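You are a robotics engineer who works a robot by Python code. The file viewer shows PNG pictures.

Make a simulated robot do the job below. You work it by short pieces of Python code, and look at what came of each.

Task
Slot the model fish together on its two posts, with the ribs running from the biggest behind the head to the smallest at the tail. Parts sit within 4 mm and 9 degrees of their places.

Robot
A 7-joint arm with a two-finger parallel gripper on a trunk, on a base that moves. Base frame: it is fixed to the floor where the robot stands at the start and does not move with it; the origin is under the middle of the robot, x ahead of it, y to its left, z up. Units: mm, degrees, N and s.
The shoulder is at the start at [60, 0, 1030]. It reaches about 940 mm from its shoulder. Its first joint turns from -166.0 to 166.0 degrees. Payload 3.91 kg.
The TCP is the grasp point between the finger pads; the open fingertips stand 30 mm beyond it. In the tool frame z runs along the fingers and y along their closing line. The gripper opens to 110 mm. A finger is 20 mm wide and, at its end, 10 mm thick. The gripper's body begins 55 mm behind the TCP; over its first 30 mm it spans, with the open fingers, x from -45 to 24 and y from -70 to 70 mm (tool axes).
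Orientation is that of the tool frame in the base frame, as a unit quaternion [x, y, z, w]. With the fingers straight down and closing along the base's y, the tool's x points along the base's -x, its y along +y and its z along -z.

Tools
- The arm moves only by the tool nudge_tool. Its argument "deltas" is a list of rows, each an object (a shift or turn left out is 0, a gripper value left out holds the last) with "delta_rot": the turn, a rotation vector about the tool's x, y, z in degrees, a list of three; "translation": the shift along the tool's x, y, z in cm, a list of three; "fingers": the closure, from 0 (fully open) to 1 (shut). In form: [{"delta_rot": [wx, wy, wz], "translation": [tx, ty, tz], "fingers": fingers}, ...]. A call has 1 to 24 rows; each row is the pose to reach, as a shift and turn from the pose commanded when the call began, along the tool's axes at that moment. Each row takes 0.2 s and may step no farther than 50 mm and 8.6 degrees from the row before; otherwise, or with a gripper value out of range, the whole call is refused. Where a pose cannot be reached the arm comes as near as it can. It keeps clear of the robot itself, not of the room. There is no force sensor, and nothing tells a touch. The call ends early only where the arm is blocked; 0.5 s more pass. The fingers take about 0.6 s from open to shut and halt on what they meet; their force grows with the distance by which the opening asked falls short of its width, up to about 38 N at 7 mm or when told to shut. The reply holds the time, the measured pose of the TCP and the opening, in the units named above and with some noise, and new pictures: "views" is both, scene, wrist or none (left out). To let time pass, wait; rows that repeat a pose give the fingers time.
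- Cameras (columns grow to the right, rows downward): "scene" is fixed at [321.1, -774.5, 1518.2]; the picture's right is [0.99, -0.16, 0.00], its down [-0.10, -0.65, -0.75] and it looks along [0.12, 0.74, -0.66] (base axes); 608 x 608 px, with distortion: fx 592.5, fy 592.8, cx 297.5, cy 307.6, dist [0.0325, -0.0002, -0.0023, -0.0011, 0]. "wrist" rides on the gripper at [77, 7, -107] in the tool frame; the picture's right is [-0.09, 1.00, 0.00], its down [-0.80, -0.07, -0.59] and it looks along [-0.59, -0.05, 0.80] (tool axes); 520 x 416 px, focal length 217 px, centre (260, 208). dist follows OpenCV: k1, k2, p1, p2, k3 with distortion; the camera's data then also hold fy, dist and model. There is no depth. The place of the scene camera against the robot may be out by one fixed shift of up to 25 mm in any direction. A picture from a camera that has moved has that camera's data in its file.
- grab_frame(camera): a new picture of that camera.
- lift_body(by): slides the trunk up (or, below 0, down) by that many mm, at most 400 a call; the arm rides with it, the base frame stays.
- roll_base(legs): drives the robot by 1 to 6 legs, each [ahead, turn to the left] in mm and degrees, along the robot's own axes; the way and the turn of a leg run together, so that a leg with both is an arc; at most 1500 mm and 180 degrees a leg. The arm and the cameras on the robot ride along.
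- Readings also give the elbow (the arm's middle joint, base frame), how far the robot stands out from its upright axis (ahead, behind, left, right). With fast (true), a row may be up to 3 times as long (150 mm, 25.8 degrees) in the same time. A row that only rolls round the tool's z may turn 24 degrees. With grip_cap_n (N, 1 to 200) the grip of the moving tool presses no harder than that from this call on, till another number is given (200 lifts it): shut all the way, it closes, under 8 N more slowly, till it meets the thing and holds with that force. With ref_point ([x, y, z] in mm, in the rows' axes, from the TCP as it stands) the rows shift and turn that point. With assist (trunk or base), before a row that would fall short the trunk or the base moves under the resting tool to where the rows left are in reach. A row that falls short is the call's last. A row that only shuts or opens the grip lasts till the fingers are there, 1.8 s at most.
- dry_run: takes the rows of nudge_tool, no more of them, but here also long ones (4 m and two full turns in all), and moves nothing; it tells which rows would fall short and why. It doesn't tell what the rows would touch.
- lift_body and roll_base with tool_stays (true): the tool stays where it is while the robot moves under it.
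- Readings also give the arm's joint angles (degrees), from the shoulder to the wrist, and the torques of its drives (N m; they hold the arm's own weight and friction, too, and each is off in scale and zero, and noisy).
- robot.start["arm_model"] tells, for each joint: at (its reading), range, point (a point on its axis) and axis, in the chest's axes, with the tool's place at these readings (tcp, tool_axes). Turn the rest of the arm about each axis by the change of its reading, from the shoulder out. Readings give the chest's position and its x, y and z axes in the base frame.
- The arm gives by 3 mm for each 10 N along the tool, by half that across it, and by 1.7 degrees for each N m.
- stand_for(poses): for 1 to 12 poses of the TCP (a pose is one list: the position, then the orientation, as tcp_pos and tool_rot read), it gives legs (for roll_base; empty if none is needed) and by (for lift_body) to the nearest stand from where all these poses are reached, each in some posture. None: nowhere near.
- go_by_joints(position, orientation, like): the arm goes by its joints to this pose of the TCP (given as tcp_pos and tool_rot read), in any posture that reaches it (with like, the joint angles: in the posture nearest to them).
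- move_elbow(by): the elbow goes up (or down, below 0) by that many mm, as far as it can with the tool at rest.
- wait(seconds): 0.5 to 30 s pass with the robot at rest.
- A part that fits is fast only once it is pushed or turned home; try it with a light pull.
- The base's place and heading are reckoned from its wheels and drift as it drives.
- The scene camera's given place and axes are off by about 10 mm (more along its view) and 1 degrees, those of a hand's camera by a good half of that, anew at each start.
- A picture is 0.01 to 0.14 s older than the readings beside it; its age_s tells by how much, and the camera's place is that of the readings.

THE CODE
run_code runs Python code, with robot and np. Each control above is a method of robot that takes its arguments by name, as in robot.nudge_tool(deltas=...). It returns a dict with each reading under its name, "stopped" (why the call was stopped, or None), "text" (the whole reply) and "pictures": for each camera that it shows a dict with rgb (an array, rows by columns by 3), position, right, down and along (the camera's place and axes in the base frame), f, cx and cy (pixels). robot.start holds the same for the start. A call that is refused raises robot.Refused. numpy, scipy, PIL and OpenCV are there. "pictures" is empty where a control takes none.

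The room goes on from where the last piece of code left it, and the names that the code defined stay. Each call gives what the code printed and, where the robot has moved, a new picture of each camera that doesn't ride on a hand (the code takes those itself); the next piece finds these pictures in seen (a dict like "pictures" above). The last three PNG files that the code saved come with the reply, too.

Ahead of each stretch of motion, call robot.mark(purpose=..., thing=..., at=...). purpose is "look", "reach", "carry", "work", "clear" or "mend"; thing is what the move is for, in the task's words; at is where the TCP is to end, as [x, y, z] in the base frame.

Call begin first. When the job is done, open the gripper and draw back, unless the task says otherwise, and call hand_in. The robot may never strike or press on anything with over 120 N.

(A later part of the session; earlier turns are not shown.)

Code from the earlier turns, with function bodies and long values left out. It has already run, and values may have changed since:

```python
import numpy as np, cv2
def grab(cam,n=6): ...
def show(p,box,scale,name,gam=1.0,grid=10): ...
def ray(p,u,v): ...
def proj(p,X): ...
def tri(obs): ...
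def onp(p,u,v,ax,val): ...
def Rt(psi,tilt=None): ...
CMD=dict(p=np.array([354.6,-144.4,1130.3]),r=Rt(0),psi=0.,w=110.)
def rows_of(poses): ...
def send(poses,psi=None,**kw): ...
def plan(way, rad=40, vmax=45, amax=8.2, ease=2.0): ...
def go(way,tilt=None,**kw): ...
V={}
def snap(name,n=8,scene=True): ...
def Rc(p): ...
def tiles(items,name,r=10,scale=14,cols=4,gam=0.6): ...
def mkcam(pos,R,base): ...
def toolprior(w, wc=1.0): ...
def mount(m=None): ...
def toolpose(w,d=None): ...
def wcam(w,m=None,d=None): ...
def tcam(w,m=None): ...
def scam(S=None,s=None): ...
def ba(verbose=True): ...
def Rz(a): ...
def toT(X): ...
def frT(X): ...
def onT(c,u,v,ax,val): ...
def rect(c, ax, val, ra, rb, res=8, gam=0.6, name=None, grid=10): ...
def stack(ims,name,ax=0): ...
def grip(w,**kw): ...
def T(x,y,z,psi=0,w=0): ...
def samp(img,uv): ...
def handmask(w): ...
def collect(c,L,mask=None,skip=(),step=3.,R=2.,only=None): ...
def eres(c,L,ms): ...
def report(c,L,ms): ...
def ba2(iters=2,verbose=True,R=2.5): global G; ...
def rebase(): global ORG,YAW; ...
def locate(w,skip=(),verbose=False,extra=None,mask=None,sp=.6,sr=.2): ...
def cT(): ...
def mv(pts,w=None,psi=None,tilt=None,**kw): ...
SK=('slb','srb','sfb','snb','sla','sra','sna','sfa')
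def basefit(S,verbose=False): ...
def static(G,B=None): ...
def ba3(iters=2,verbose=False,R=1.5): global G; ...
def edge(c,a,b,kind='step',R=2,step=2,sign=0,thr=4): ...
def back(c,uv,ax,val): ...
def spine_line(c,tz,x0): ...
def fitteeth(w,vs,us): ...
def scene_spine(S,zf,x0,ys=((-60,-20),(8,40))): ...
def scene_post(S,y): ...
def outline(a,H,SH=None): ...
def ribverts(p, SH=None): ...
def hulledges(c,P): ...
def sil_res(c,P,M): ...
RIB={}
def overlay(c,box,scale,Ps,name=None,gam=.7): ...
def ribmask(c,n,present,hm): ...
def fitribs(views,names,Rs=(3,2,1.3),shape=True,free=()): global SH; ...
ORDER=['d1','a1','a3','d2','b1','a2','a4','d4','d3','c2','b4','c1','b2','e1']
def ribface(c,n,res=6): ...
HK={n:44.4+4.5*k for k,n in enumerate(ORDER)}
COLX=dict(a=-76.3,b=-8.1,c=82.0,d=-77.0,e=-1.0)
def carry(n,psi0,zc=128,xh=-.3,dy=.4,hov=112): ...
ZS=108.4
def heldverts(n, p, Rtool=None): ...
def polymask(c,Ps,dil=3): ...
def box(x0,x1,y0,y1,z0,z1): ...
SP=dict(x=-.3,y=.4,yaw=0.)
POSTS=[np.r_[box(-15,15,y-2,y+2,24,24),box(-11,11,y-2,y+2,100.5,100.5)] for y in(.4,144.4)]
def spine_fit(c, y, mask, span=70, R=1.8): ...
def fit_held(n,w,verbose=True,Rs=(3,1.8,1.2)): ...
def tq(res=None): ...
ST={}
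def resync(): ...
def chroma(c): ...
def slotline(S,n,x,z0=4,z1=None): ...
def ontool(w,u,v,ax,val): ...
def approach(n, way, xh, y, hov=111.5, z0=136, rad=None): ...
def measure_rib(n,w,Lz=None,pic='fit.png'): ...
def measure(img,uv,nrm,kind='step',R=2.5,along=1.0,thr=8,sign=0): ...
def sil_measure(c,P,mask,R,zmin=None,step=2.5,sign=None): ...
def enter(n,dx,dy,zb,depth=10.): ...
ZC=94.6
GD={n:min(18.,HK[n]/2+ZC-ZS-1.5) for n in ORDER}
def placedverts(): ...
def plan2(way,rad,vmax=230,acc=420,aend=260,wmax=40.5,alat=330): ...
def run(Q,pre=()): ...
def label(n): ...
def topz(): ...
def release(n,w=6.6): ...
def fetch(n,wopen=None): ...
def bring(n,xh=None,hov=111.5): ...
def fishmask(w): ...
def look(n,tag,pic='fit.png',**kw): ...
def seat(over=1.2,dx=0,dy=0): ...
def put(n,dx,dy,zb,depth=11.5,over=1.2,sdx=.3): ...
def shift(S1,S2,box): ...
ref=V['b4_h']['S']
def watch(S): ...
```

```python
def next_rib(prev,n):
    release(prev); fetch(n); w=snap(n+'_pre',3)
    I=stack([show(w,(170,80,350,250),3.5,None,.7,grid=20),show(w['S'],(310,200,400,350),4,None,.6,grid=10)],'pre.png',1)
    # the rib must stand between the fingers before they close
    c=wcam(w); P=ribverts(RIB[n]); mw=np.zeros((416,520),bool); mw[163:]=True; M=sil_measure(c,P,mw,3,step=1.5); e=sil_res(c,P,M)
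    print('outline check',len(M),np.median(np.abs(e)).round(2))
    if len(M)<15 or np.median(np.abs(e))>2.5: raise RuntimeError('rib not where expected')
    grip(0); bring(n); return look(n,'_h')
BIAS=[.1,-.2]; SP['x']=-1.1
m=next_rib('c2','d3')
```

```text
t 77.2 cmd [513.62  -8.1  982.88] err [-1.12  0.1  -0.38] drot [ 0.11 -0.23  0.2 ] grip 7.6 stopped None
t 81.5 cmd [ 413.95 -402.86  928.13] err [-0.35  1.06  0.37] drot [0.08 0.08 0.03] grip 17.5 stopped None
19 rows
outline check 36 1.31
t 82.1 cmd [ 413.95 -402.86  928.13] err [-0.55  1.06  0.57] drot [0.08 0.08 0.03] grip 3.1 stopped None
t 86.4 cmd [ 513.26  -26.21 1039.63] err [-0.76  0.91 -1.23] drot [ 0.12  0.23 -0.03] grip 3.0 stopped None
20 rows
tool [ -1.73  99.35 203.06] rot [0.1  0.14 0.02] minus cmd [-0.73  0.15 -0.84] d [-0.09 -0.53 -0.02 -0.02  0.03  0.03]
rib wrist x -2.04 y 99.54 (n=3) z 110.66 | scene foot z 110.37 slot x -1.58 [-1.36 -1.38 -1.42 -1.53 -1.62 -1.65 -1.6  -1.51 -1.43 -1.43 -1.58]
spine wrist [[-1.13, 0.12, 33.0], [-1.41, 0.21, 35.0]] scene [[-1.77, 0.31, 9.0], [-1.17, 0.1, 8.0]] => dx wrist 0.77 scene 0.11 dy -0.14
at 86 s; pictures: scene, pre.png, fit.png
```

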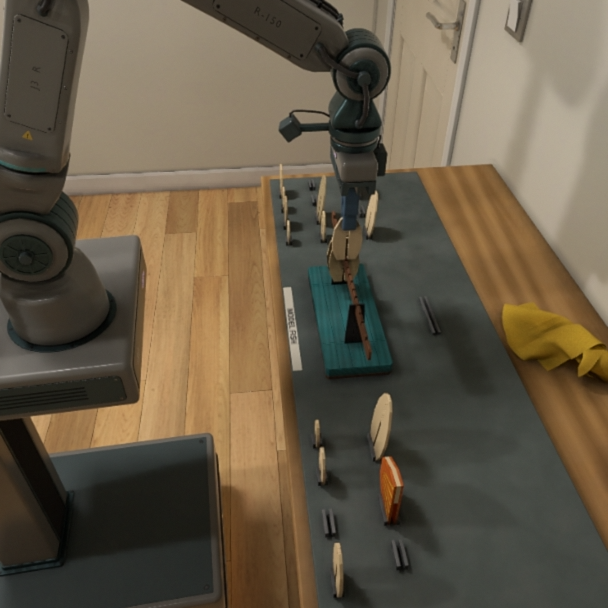

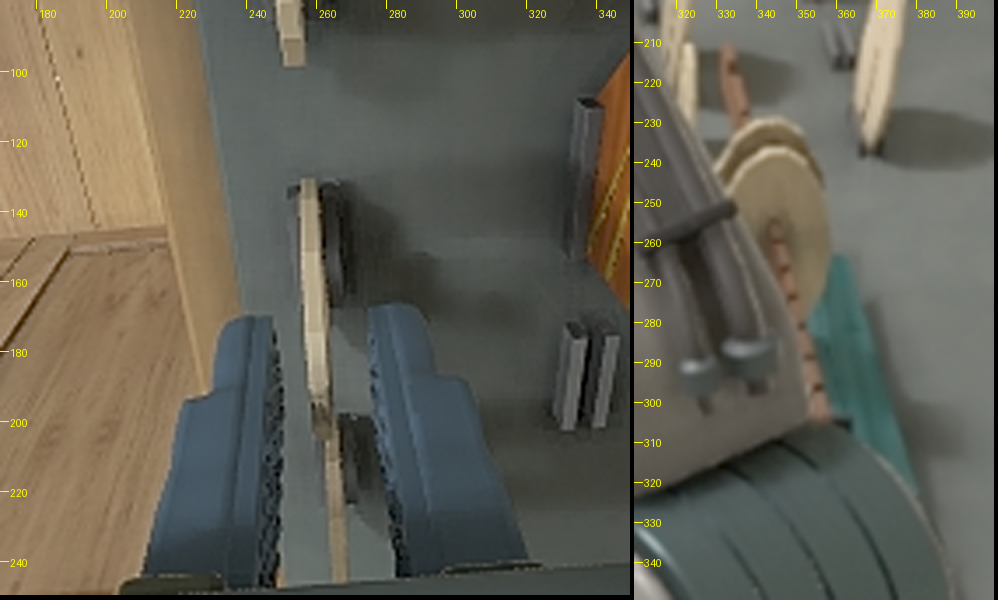

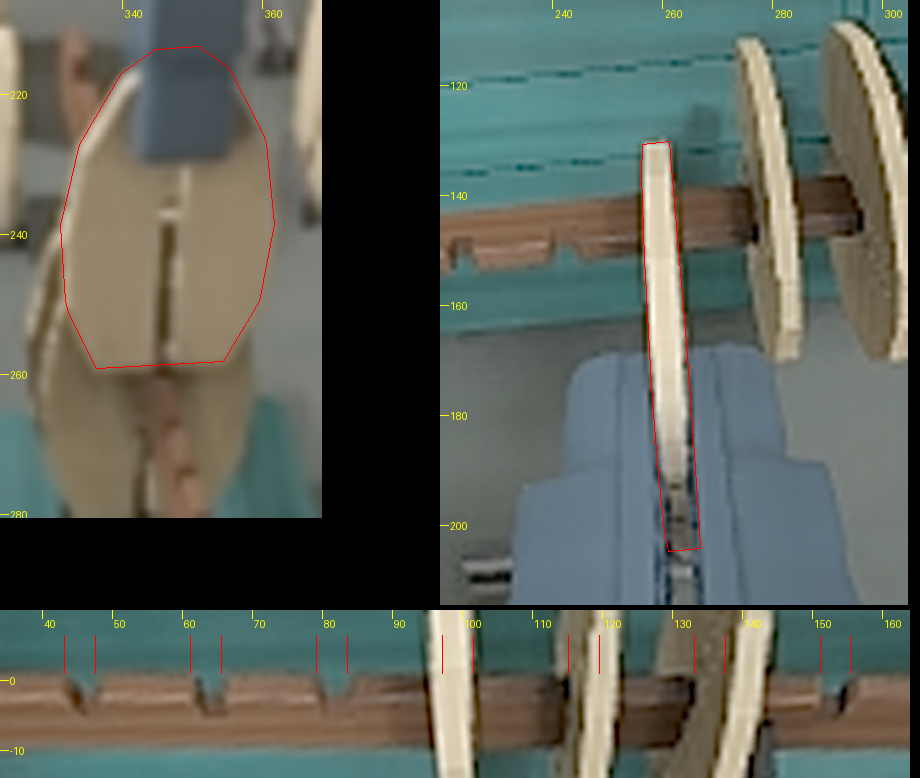

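```python
def corr(m):
    e=m['t']-cT(); zb=(m['x'][2]+m['zs'])/2 if abs(m['zs']-m['x'][2])<2 else m['x'][2]
    dx=m['dxw']+.27*(zb-m['x'][2])+.8*(e[0]+.5); dy=m['dy']+.5*(e[1]-.1); print('correction',dx,dy,zb); return dx,dy,zb
put('d3',*corr(m),sdx=.4)
```

```text
correction 0.5465405446992486 -0.11741123734672528 110.51314518838021
t 87.5 cmd [ 513.8   -26.36 1026.02] err [-1.5   0.26  1.78] drot [ 0.12  0.23 -0.03] grip 3.0 stopped None
torque change [ 0.57  0.05  0.04 -0.26  0.06  0.   -0.06]
tool [ -1.13  99.45 190.2 ] rot [0.14 0.08 0.01] minus cmd [-0.68  0.36 -0.09] d [ 0.09  0.34 -0.68  0.01 -0.06  0.08]
rib wrist x -1.33 y 99.69 (n=3) z 97.80 | scene foot z nan slot x -0.60 [-0.6  -0.55 -0.61 -0.64 -0.55 -0.51 -0.45 -0.52 -0.64 -0.8 ]
spine wrist [[-1.3, 0.04, 33.0], [-1.62, 0.2, 37.0]] scene [[-1.47, 0.09, 11.0], [-1.3, 0.2, 9.0]] => dx wrist -0.13 scene -0.79 dy -0.29
z lag 0.7539439298977868
t 89.0 cmd [514.19 -26.56 982.32] err [0.61 1.06 0.08] drot [ 0.12  0.11 -0.03] grip 3.0 stopped None
torque change [-0.54  0.15 -0.13  1.61 -0.07 -0.05  0.05]
tool [ -0.65  99.47 147.5 ] rot [0.06 0.03 0.01] minus cmd [-0.59  0.56  0.91] d [-0.75  0.16  0.69 -0.04 -0.02  0.03]
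foot z 55.0, seat 54.4
at 89 s; pictures: scene, fit.png, a.png
```

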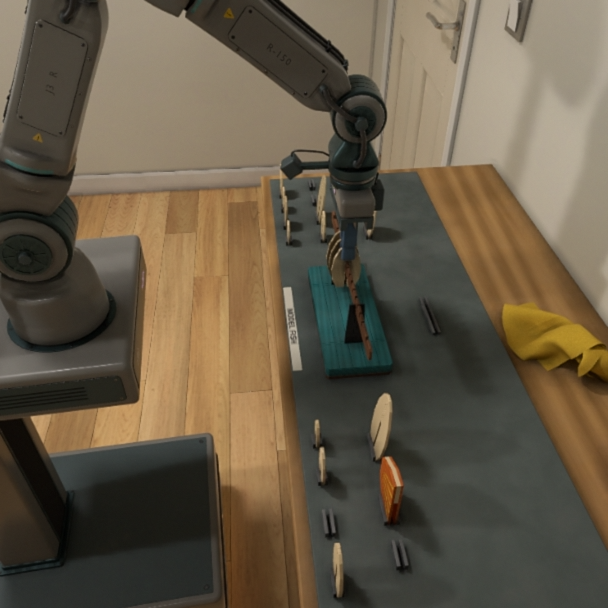

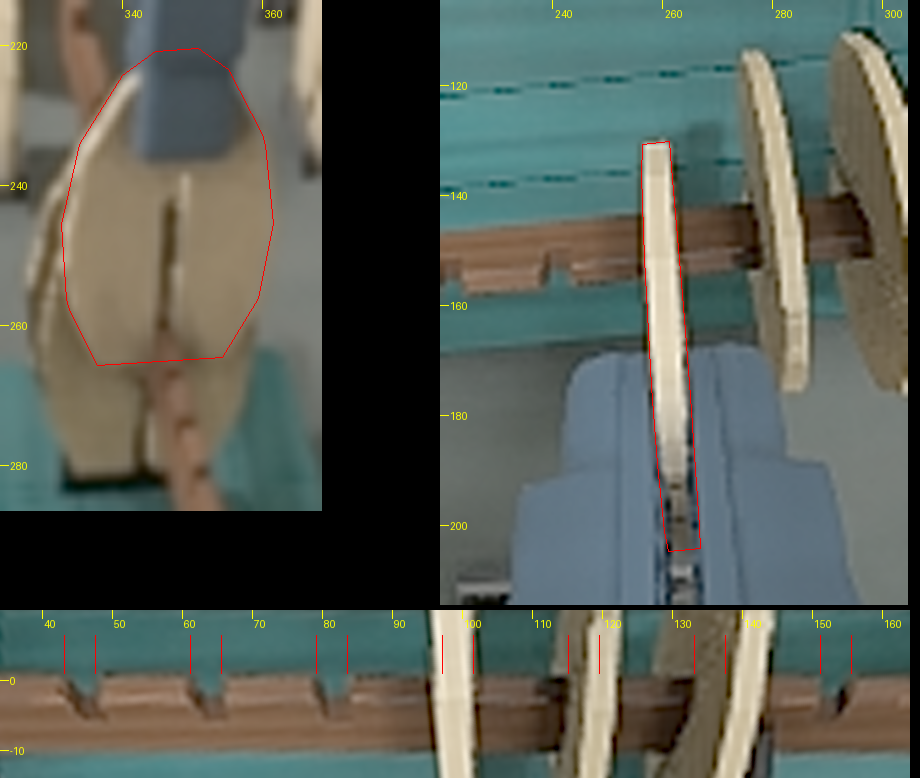

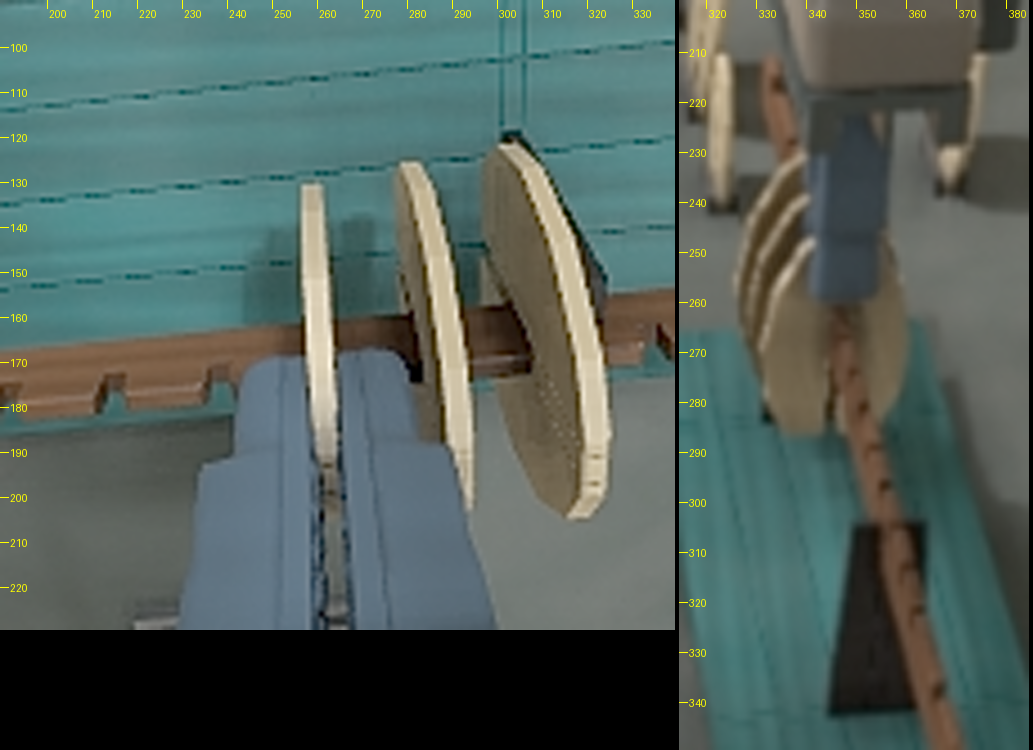

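```python
BIAS=[.3,-.3]
m=next_rib('d3','d4')
```

```text
t 89.8 cmd [514.19 -26.56 982.32] err [-1.19  0.36 -1.62] drot [ 0.12  0.23 -0.03] grip 7.6 stopped None
t 94.3 cmd [ 409.66 -472.71  923.63] err [-0.06  0.21  0.87] drot [ 0.32 -0.01  0.03] grip 17.4 stopped None
19 rows
outline check 33 0.38
t 94.8 cmd [ 409.66 -472.71  923.63] err [-0.06  0.11  0.77] drot [ 0.32 -0.01  0.03] grip 2.9 stopped None
t 99.1 cmd [ 512.35  -44.29 1035.13] err [ 0.25 -0.41 -1.63] drot [-0.11  0.12  0.2 ] grip 2.8 stopped None
20 rows
tool [ -1.23  80.65 198.31] rot [-0.08  0.13  0.18] minus cmd [-0.43 -0.45 -1.09] d [-0.09 -0.49  0.15 -0.05  0.05  0.1 ]
rib wrist x -1.32 y 80.51 (n=3) z 110.41 | scene foot z 110.89 slot x -1.31 [-0.87 -1.06 -1.2  -1.27 -1.33 -1.35 -1.36 -1.32 -1.23 -1.11 -0.76]
spine wrist [[-0.81, 0.19, 24.0], [-1.04, 0.28, 26.0]] scene [[-1.33, 0.48, 10.0], [-1.11, 0.35, 9.0]] => dx wrist 0.39 scene 0.08 dy 0.89
at 99 s; pictures: scene, pre.png, fit.png
```

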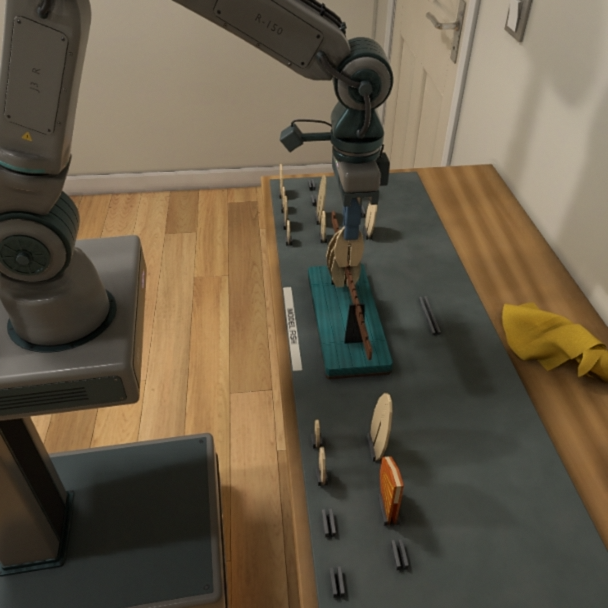

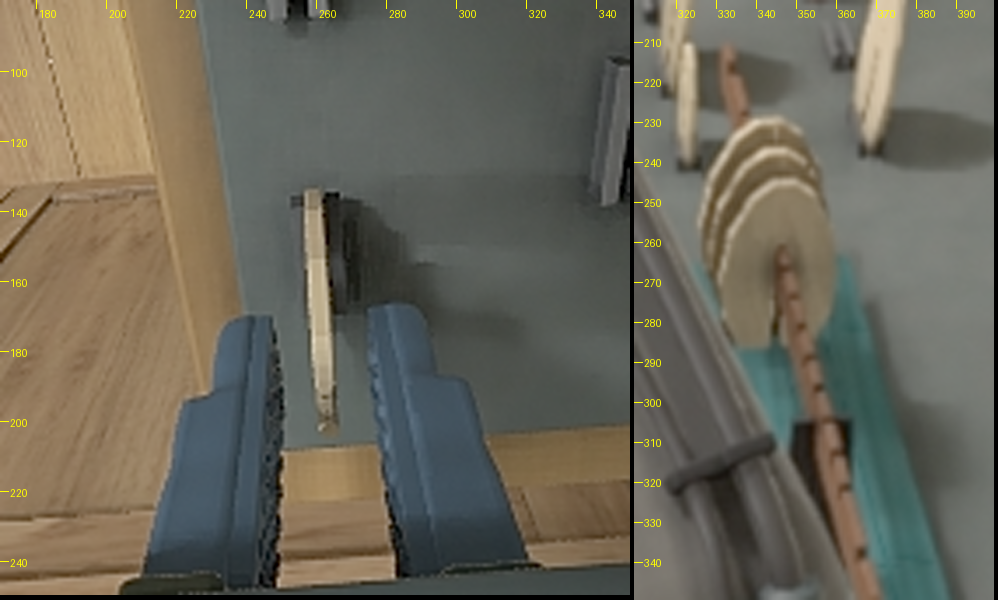

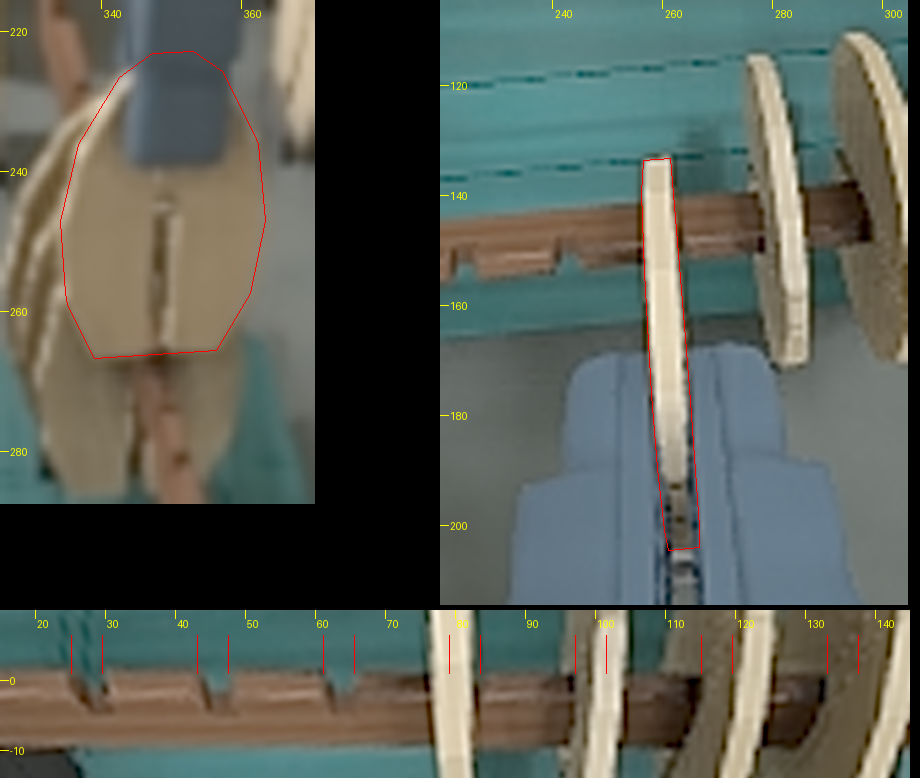

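```python
put('d4',*corr(m),sdx=.2)
```

```text
correction 0.5137804965722629 0.6170130569557599 110.64718838447614
t 100.4 cmd [ 512.9   -43.71 1021.39] err [-1.3   0.41 -0.09] drot [0.   0.11 0.2 ] grip 2.8 stopped None
torque change [-0.12 -0.49  0.11  0.22 -0.01 -0.05 -0.01]
tool [ -0.9   81.94 185.41] rot [-0.05  0.07  0.15] minus cmd [-0.61  0.22 -0.24] d [-0.03 -0.29 -0.25 -0.04  0.01  0.07]
rib wrist x -0.92 y 81.82 (n=3) z 97.51 | scene foot z nan slot x -0.52 [-0.24 -0.15 -0.21 -0.27 -0.38 -0.49 -0.58 -0.68 -0.67 -0.7  -0.71]
spine wrist [[-0.96, 0.22, 24.0], [-1.29, 0.36, 30.0]] scene [[-1.35, 0.51, 10.0], [-1.07, 0.36, 9.0]] => dx wrist -0.21 scene -0.69 dy -0.42
z lag 0.8501887357105034
t 101.7 cmd [513.09 -43.97 979.94] err [0.41 0.67 0.96] drot [0.   0.11 0.2 ] grip 2.8 stopped None
torque change [-0.1  -0.83  0.07  0.55  0.01  0.06 -0.03]
tool [ -0.76  81.02 144.71] rot [-0.04  0.01  0.15] minus cmd [-0.68 -0.44  0.51] d [-0.59 -0.74  0.4  -0.07 -0.05  0.06]
foot z 57.1, seat 56.6
at 102 s; pictures: scene, fit.png, a.png
```

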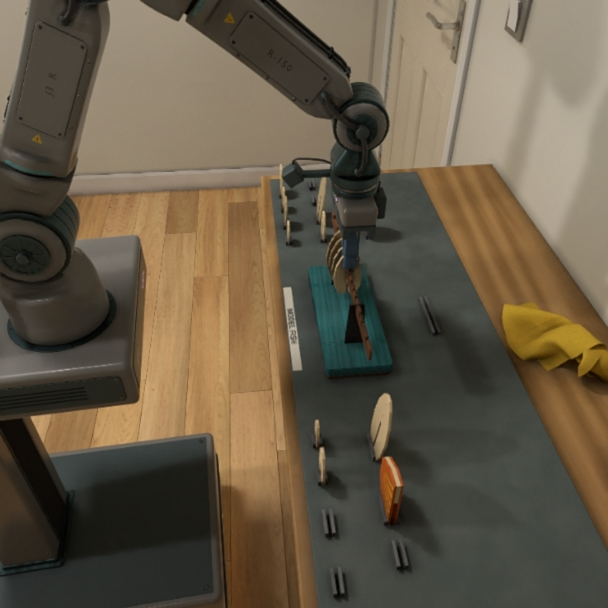

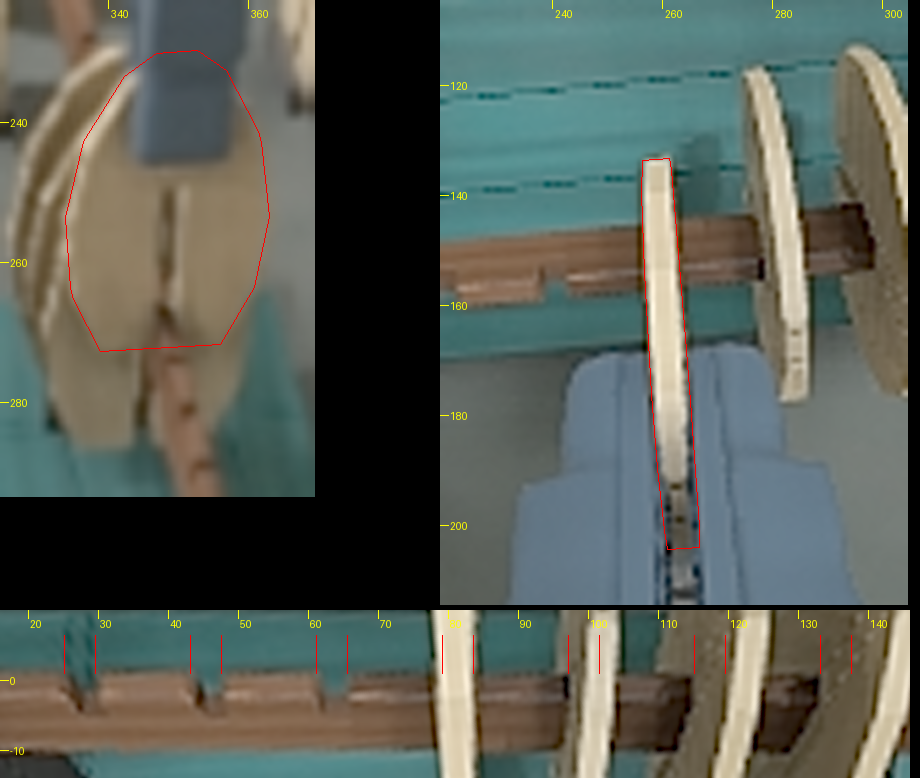

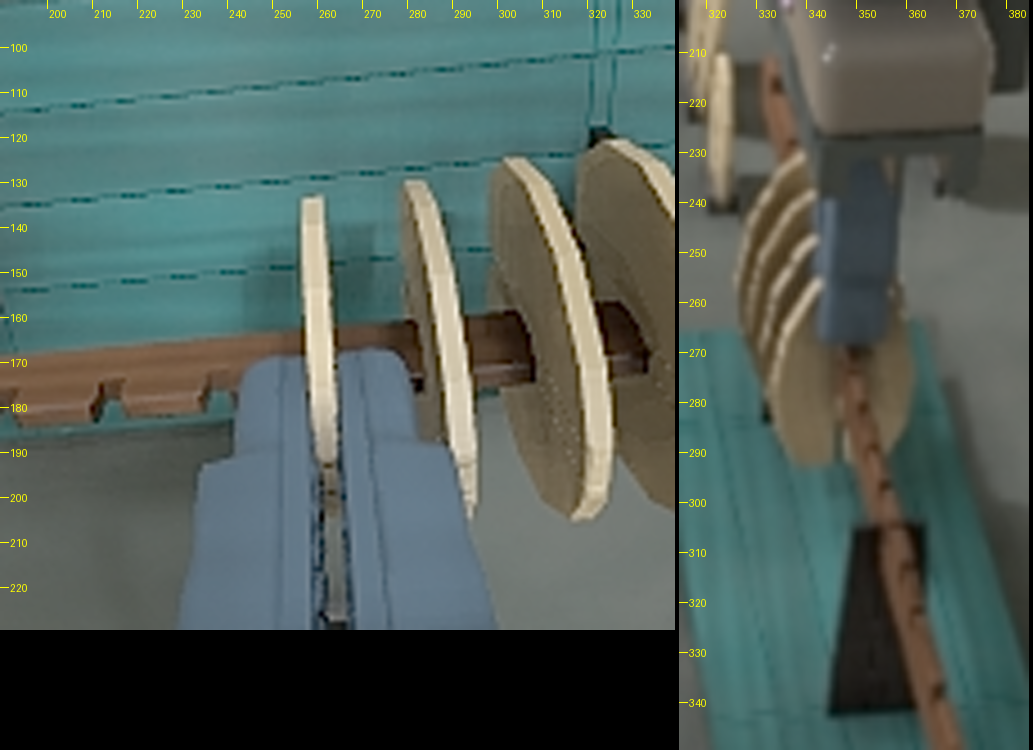

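```python
def put(n,dx,dy,zb,depth=11.5,over=1.2,sdx=.2):
    t0=toT(toolpose(V[n+'_h'])[0]); ez=t0[2]-cT()[2]
    ok=enter(n,dx,dy,zb-ez,depth)
    w=snap(n+'_e',4); t,r=locate(w,SK,mask=fishmask(w),sp=1.5); m=measure_rib(n,w,pic=None)
    lag=t[2]-cT()[2]; print('z lag',lag)
    if not ok or lag>1.3: print('NOT FREE'); measure_rib(n,w); return False
    seat(over,dx=sdx,dy=np.clip(m['dy'],-.5,.5)*.6)
    w=snap(n+'_s',5); t,r=locate(w,SK,sp=1.5,sr=.25,mask=fishmask(w)); print('foot z %.1f, seat %.1f'%(zb+t[2]-t0[2],ZC-HK[n]/2))
    stack([show(w,(190,90,340,230),4.5,None,0.6,grid=10),show(w['S'],(315,200,385,350),5,None,.7,grid=10)],'a.png',1)
    return True
SP['x']=-.9
m=next_rib('d4','a4')
```

```text
t 102.3 cmd [513.09 -43.97 979.94] err [0.41 0.77 0.86] drot [0.   0.11 0.2 ] grip 7.7 stopped None
t 106.6 cmd [461.89 365.2  919.13] err [ 1.81 -1.1  -0.53] drot [-0.07  0.25  0.12] grip 17.5 stopped None
19 rows
outline check 25 1.19
t 107.7 cmd [461.89 365.2  919.13] err [ 0.91  0.3  -0.93] drot [-0.07  0.41  0.12] grip 2.9 stopped None
t 112.4 cmd [ 511.45  -62.27 1030.63] err [ 0.55  0.97 -0.23] drot [-0.12 -0.11 -0.15] grip 2.8 stopped None
21 rows
tool [ -0.45  63.49 194.73] rot [-0.12 -0.23 -0.17] minus cmd [ 0.15  0.39 -0.17] d [-0.15 -0.51 -0.28 -0.06 -0.1  -0.05]
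rib wrist x 1.62 y 63.20 (n=3) z 111.34 | scene foot z 113.56 slot x 1.19 [1.31 1.28 1.28 1.17 1.05 0.96 0.85 0.83 0.91 1.17]
spine wrist [[-0.86, 0.51, 22.0], [-0.89, 0.1, 21.0]] scene [[-1.1, 0.4, 10.0], [-1.24, 0.64, 9.0]] => dx wrist -2.49 scene -2.36 dy 0.20
at 112 s; pictures: scene, pre.png, fit.png
```

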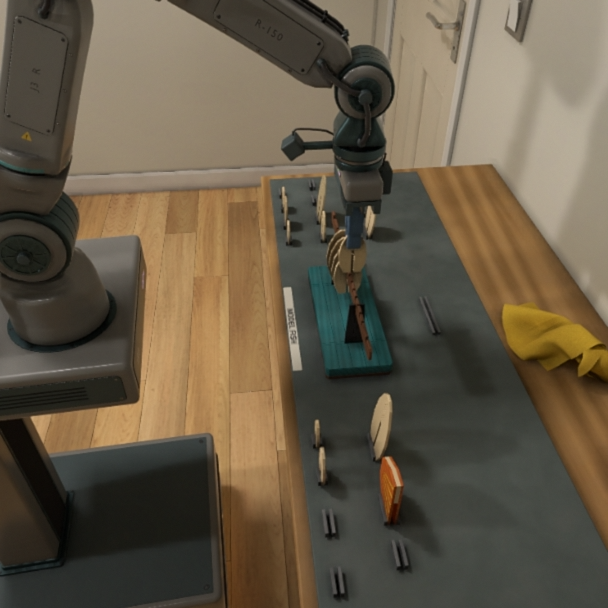

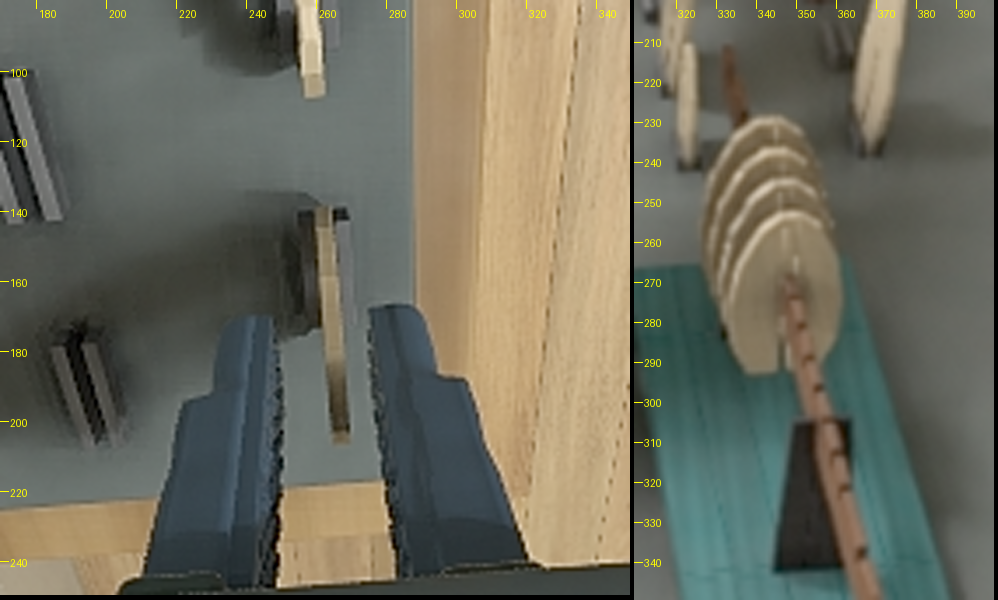

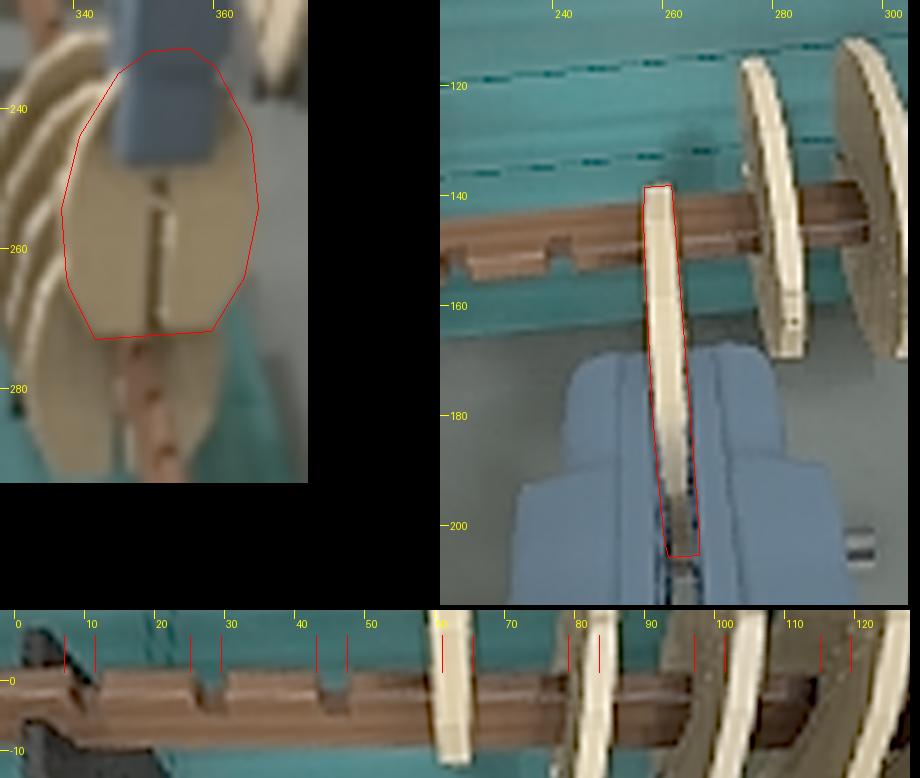

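```python
put('a4',-1.7,.3,112.3)
```

```text
t 113.7 cmd [ 509.77  -61.87 1015.07] err [ 0.53 -0.13 -0.07] drot [-0.12 -0.11 -0.15] grip 2.8 stopped None
torque change [-0.55 -0.88  0.14 -0.01 -0.04  0.01  0.04]
tool [ -2.43  62.82 178.97] rot [-0.08 -0.3  -0.16] minus cmd [-0.13 -0.58 -0.36] d [ 0.01 -0.65 -0.46 -0.01 -0.14 -0.07]
rib wrist x -0.22 y 62.59 (n=3) z 95.57 | scene foot z 92.60 slot x -0.60 [-0.66 -0.47 -0.41 -0.5  -0.68 -0.82 -0.87 -0.87 -0.88]
spine wrist [[-0.87, 0.38, 21.0], [-0.69, -0.36, 28.0]] scene [[-0.95, 0.29, 10.0], [-1.85, 0.99, 9.0]] => dx wrist -0.56 scene -0.80 dy 0.81
z lag -0.360885738950401
t 114.8 cmd [509.98 -61.58 975.87] err [ 0.22 -0.92  1.83] drot [-0.12 -0.23 -0.03] grip 2.8 stopped None
torque change [ 0.53  0.99 -0.13  1.31  0.12 -0.03 -0.05]
tool [ -1.97  63.56 141.31] rot [-0.04 -0.34 -0.13] minus cmd [ 0.13 -0.14  1.18] d [ 0.13 -0.15  0.43  0.   -0.17 -0.07]
foot z 58.9, seat 58.9
at 115 s; pictures: scene, a.png
```

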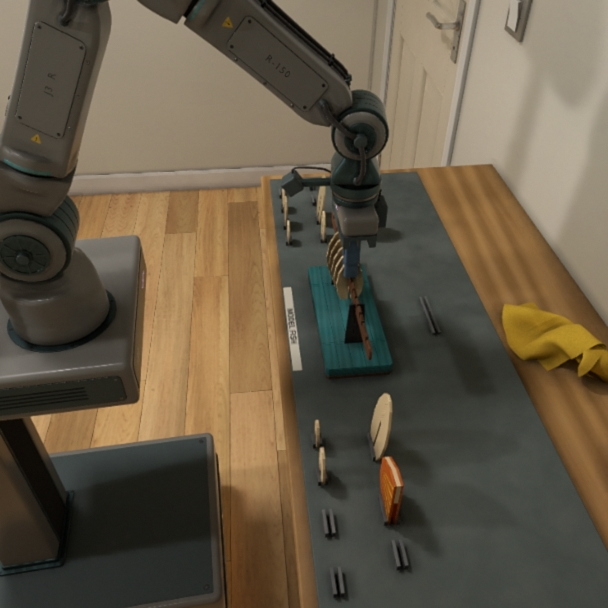

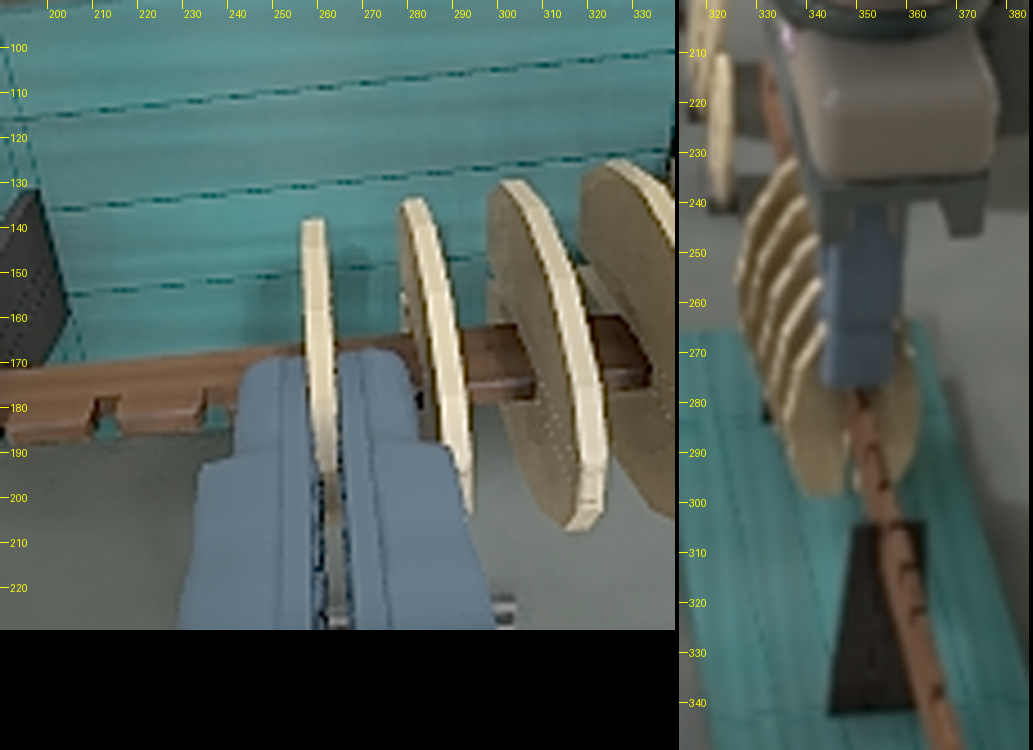

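```python
for n in ORDER[:6]: GD[n]=min(18.,max(6.5,HK[n]/2+ZC-ZS-2.8))
print(GD)
def fetch(n,wopen=None):
    g=np.array([COLX[n[0]],RIB[n][1],HK[n]-GD[n]+30]); psi=90*np.sign(g[1]); wo=wopen or (32 if RIB[n][2]>2 else 18)
    if psi>0: g+=[-.5,1.,.5]
    robot.mark(purpose='reach',thing=label(n),at=frT(g).tolist())
    q=cT(); near=[P[:,2].max() for P in placedverts() if (P[:,1].mean()-q[1])*np.sign(g[1]-q[1])>-25]
    zc=max([ZS]+[P[:,2].max() for P in placedverts() if abs(P[:,1].mean()-q[1])<25])+30+4; zt=max([zc]+[z+34 for z in near])+16; w0=CMD['w']
    way=[T(q[0],q[1],zc,0,w0),T(q[0],q[1],zt,0,w0),T(g[0],g[1],max(zt-10,160),psi*.88,wo),T(g[0],g[1],g[2]+GD[n]+10,psi,wo),T(*g,psi,wo)]
    run(plan2(way,[0,(15,40),(50,35),0]))
SP['x']=-.8
m=next_rib('a4','a2')
```

```text
{'d1': 6.5, 'a1': 7.849999999999992, 'a3': 10.09999999999999, 'd2': 12.34999999999999, 'b1': 14.59999999999999, 'a2': 16.850000000000005, 'a4': 18.0, 'd4': 18.0, 'd3': 18.0, 'c2': 18.0, 'b4': 18.0, 'c1': 18.0, 'b2': 18.0, 'e1': 18.0}
t 115.8 cmd [509.98 -61.58 975.87] err [-0.08  1.08  0.63] drot [-0.12 -0.23 -0.15] grip 7.4 stopped None
t 119.7 cmd [454.09 246.42 916.28] err [ 1.21  0.18 -1.08] drot [-0.08  0.08 -0.13] grip 17.5 stopped None
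18 rows
outline check 23 0.41
t 120.3 cmd [454.09 246.42 916.28] err [ 1.01  0.18 -0.78] drot [-0.08  0.08 -0.13] grip 2.9 stopped None
t 124.5 cmd [ 510.44  -80.24 1027.28] err [-0.54  1.44 -0.38] drot [0.12 0.11 0.31] grip 2.8 stopped None
19 rows
tool [ -0.96  44.97 191.54] rot [0.12 0.11 0.25] minus cmd [-0.46 -0.13 -0.01] d [-0.14 -0.67  0.26  0.05  0.05  0.09]
rib wrist x -1.13 y 45.03 (n=3) z 111.49 | scene foot z 112.73 slot x -0.97 [-0.94 -1.05 -1.05 -0.96 -0.86 -0.88 -0.89 -0.96]
spine wrist [[-0.64, 0.32, 24.0], [-1.08, 0.5, 19.0]] scene [[-0.7, 0.21, 11.0], [-0.79, 0.42, 9.0]] => dx wrist 0.28 scene 0.23 dy 0.37
at 124 s; pictures: scene, pre.png, fit.png
```

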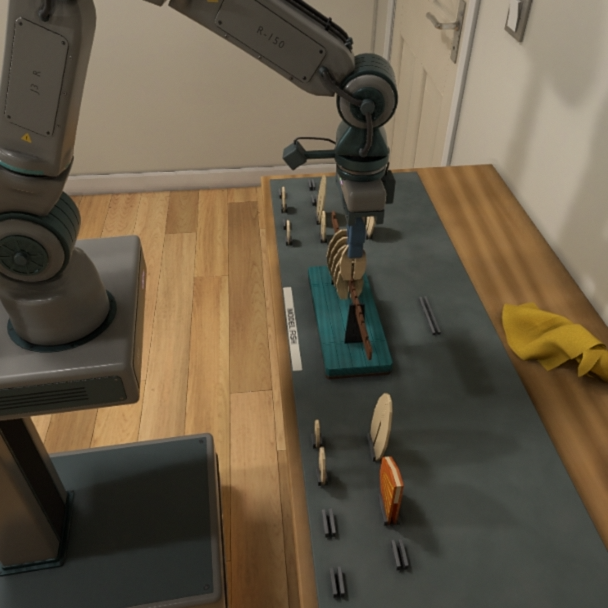

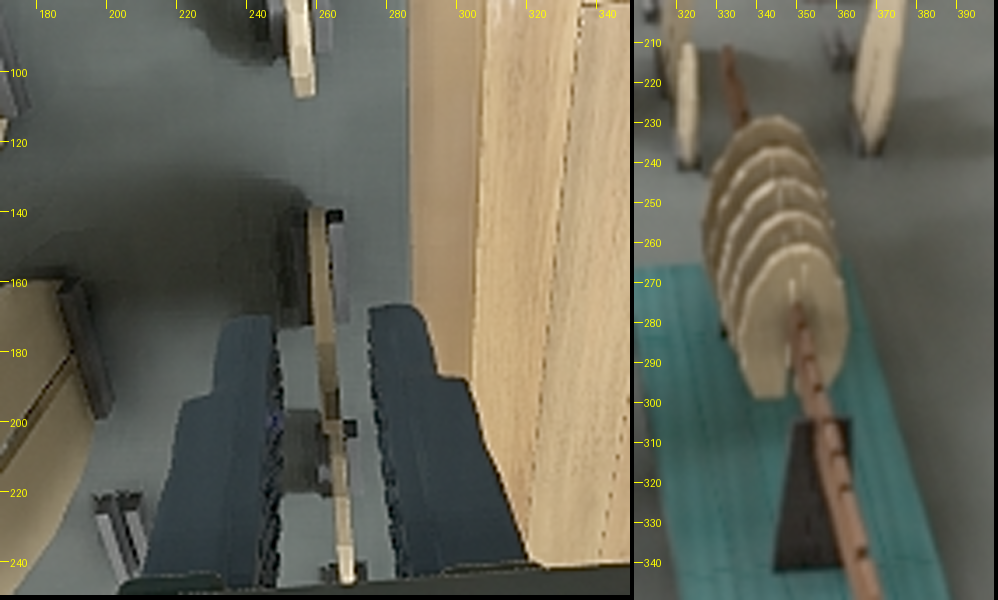

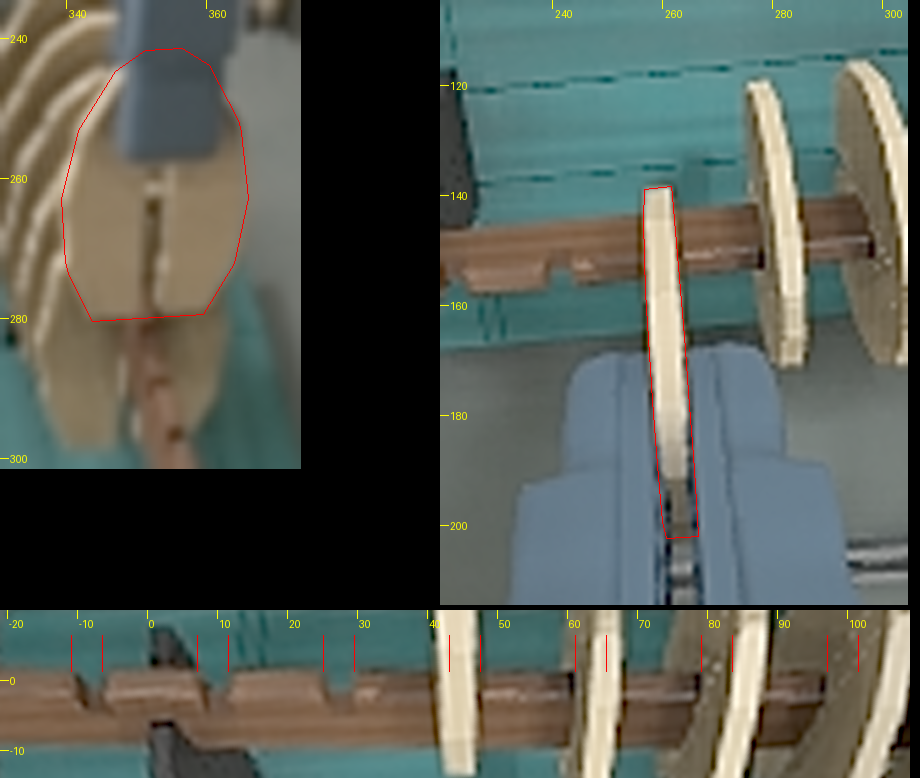

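```python
put('a2',.3,.3,111.8)
```

```text
t 125.7 cmd [ 510.76  -79.96 1012.37] err [-0.66 -0.64  0.73] drot [0.12 0.11 0.31] grip 2.8 stopped None
torque change [ 0.52 -0.57 -0.17  0.48  0.08 -0.09 -0.06]
tool [ -0.79  43.89 177.55] rot [0.17 0.05 0.27] minus cmd [-0.59 -1.51  0.91] d [-0.63 -0.91  0.39  0.07 -0.02  0.09]
rib wrist x -0.91 y 44.01 (n=3) z 97.50 | scene foot z nan slot x -0.51 [-0.55 -0.48 -0.44 -0.41 -0.47 -0.5  -0.58 -0.67]
spine wrist [[-0.99, 0.39, 23.0], [-1.22, 0.52, 28.0]] scene [[-0.77, 0.1, 11.0], [-0.88, 0.34, 9.0]] => dx wrist -0.19 scene -0.32 dy 1.39
z lag 0.9121832028889685
t 126.9 cmd [510.98 -79.67 975.42] err [-0.98  0.77  0.38] drot [ 0.11 -0.    0.31] grip 2.8 stopped None
torque change [-0.19  0.34  0.17  1.28  0.    0.02  0.01]
tool [ -0.43  45.13 140.52] rot [ 0.14 -0.06  0.27] minus cmd [-0.43 -0.57  0.83] d [-0.11 -1.23  0.75  0.05 -0.07  0.09]
foot z 60.8, seat 61.1
at 127 s; pictures: scene, a.png
```

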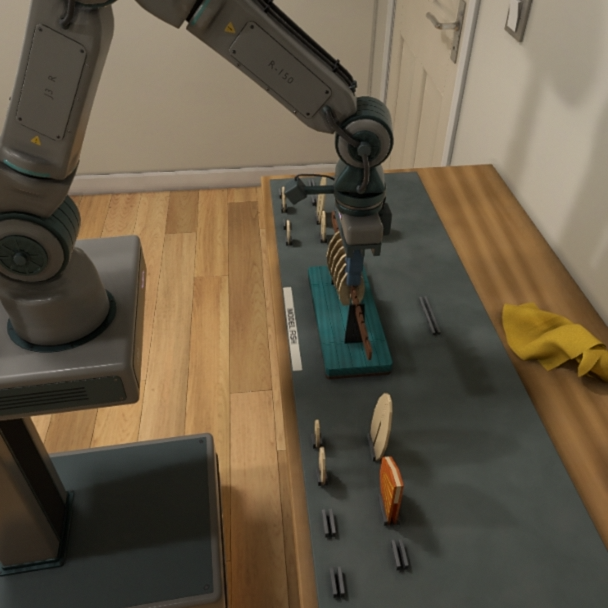

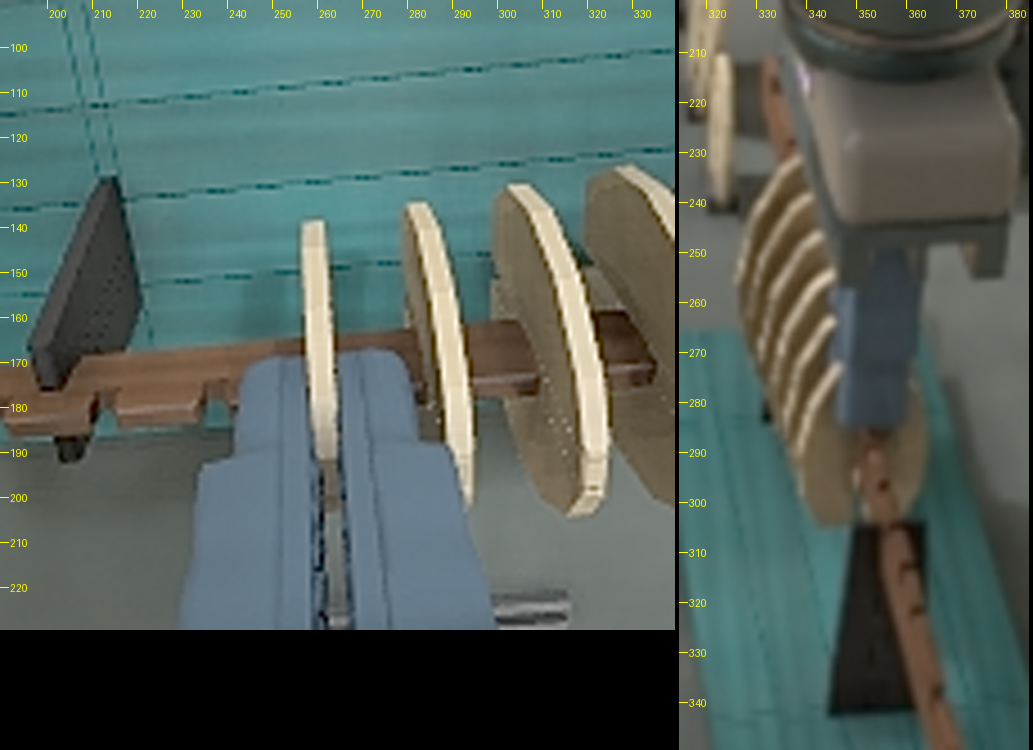

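```python
SP['x']=-.7; BIAS=[.35,0]
m=next_rib('a2','b1')
```

```text
t 127.6 cmd [510.98 -79.67 975.42] err [-1.08  0.87 -0.12] drot [ 0.    0.11 -0.15] grip 7.5 stopped None
t 131.5 cmd [518.8  187.64 914.03] err [-0.6  -0.54 -0.03] drot [-0.31  0.33  0.28] grip 17.6 stopped None
18 rows
outline check 21 0.26
t 132.1 cmd [518.8  187.64 914.03] err [-0.5  -0.54 -0.13] drot [ 0.16 -0.    0.2 ] grip 2.7 stopped None
t 136.5 cmd [ 509.5   -97.92 1025.03] err [-0.9  -0.38  0.77] drot [ 0.12  0.11 -0.03] grip 2.6 stopped None
19 rows
tool [ -0.61  27.05 189.16] rot [0.03 0.02 0.01] minus cmd [-0.26 -0.35 -0.14] d [-0.21 -0.36 -0.4  -0.05 -0.02  0.04]
rib wrist x -0.47 y 27.08 (n=3) z 111.36 | scene foot z 112.84 slot x -0.32 [-0.15 -0.4  -0.43 -0.35 -0.27 -0.23 -0.28 -0.37]
spine wrist [[-0.72, 0.2, 25.0], [-0.9, 0.03, 25.0]] scene [[-0.66, 0.07, 12.0], [-0.5, 0.17, 10.0]] => dx wrist -0.34 scene -0.26 dy 0.32
at 136 s; pictures: scene, pre.png, fit.png
```

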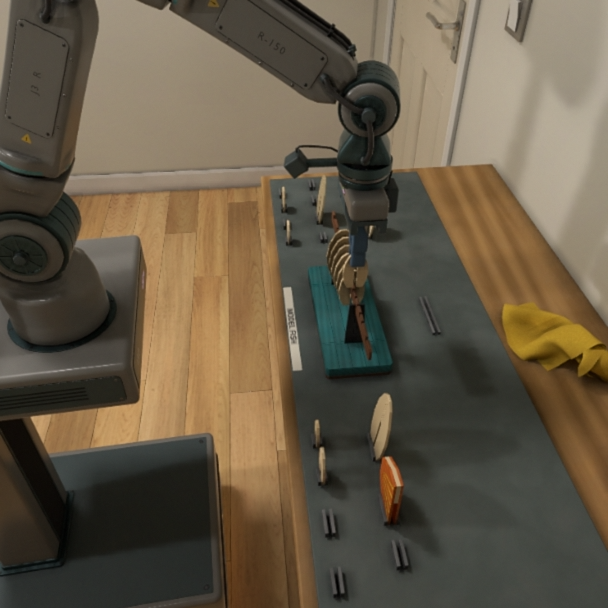

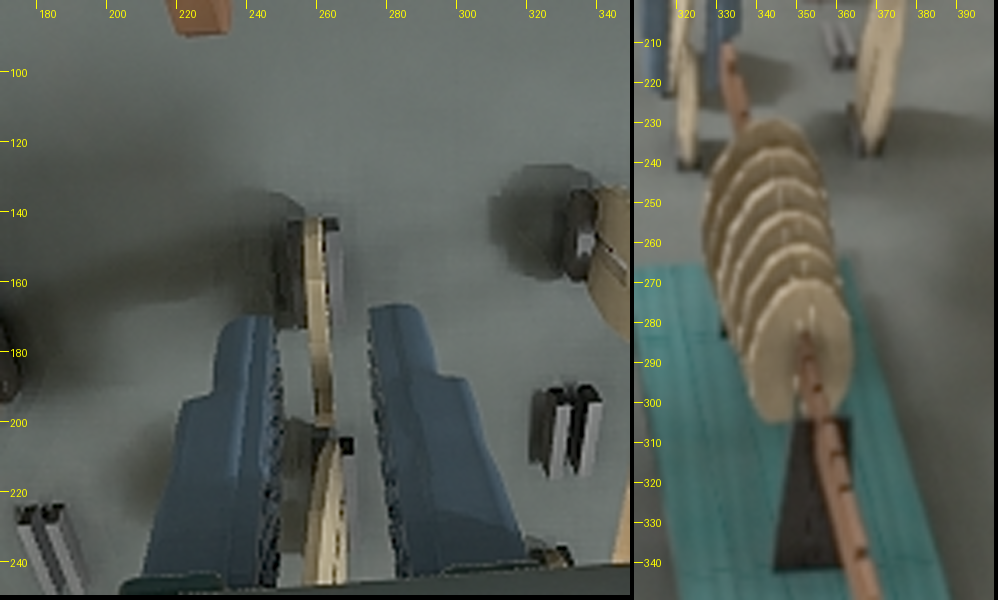

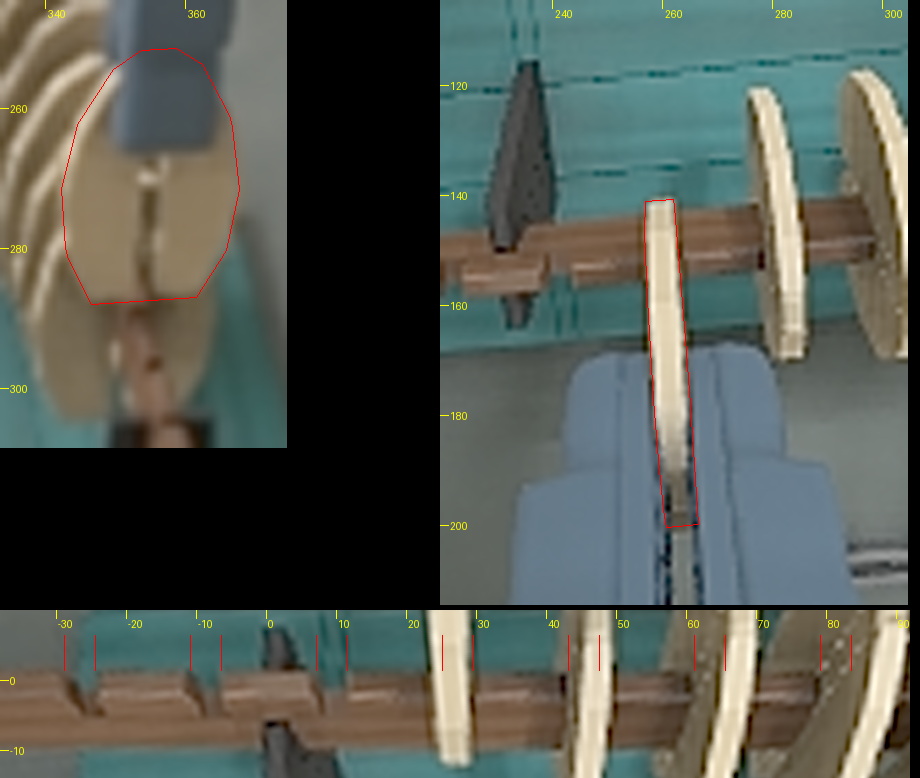

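```python
put('b1',-.1,.35,111.7)
```

```text
t 137.8 cmd [ 509.42  -97.56 1010.09] err [ 0.38  1.36 -1.19] drot [ 0.12  0.11 -0.03] grip 2.6 stopped None
torque change [-0.21 -0.76 -0.39  0.27 -0.08 -0.13 -0.01]
tool [ -0.94  28.01 173.85] rot [ 0.18 -0.    0.01] minus cmd [-0.49  0.26 -0.51] d [-0.6  -0.42  0.07  0.08 -0.09  0.03]
rib wrist x -0.79 y 28.24 (n=3) z 96.05 | scene foot z nan slot x -0.21 [-0.18 -0.1  -0.14 -0.21 -0.31 -0.45 -0.61]
spine wrist [[-0.93, 0.15, 24.0], [-1.33, 0.48, 21.0]] scene [[-0.97, 0.17, 12.0], [-0.59, 0.13, 10.0]] => dx wrist -0.34 scene -0.57 dy -0.84
z lag -0.5081495617848759
t 139.0 cmd [509.61 -97.87 975.39] err [-0.21 -0.43  0.81] drot [ 0.12  0.11 -0.03] grip 2.6 stopped None
torque change [0.23 0.29 0.07 0.6  0.   0.16 0.04]
tool [ -0.97  26.81 140.35] rot [ 0.22 -0.02 -0.01] minus cmd [-0.72 -0.64  0.69] d [-0.76 -0.28  0.11  0.13 -0.07  0.05]
foot z 62.9, seat 63.4
at 139 s; pictures: scene, a.png
```

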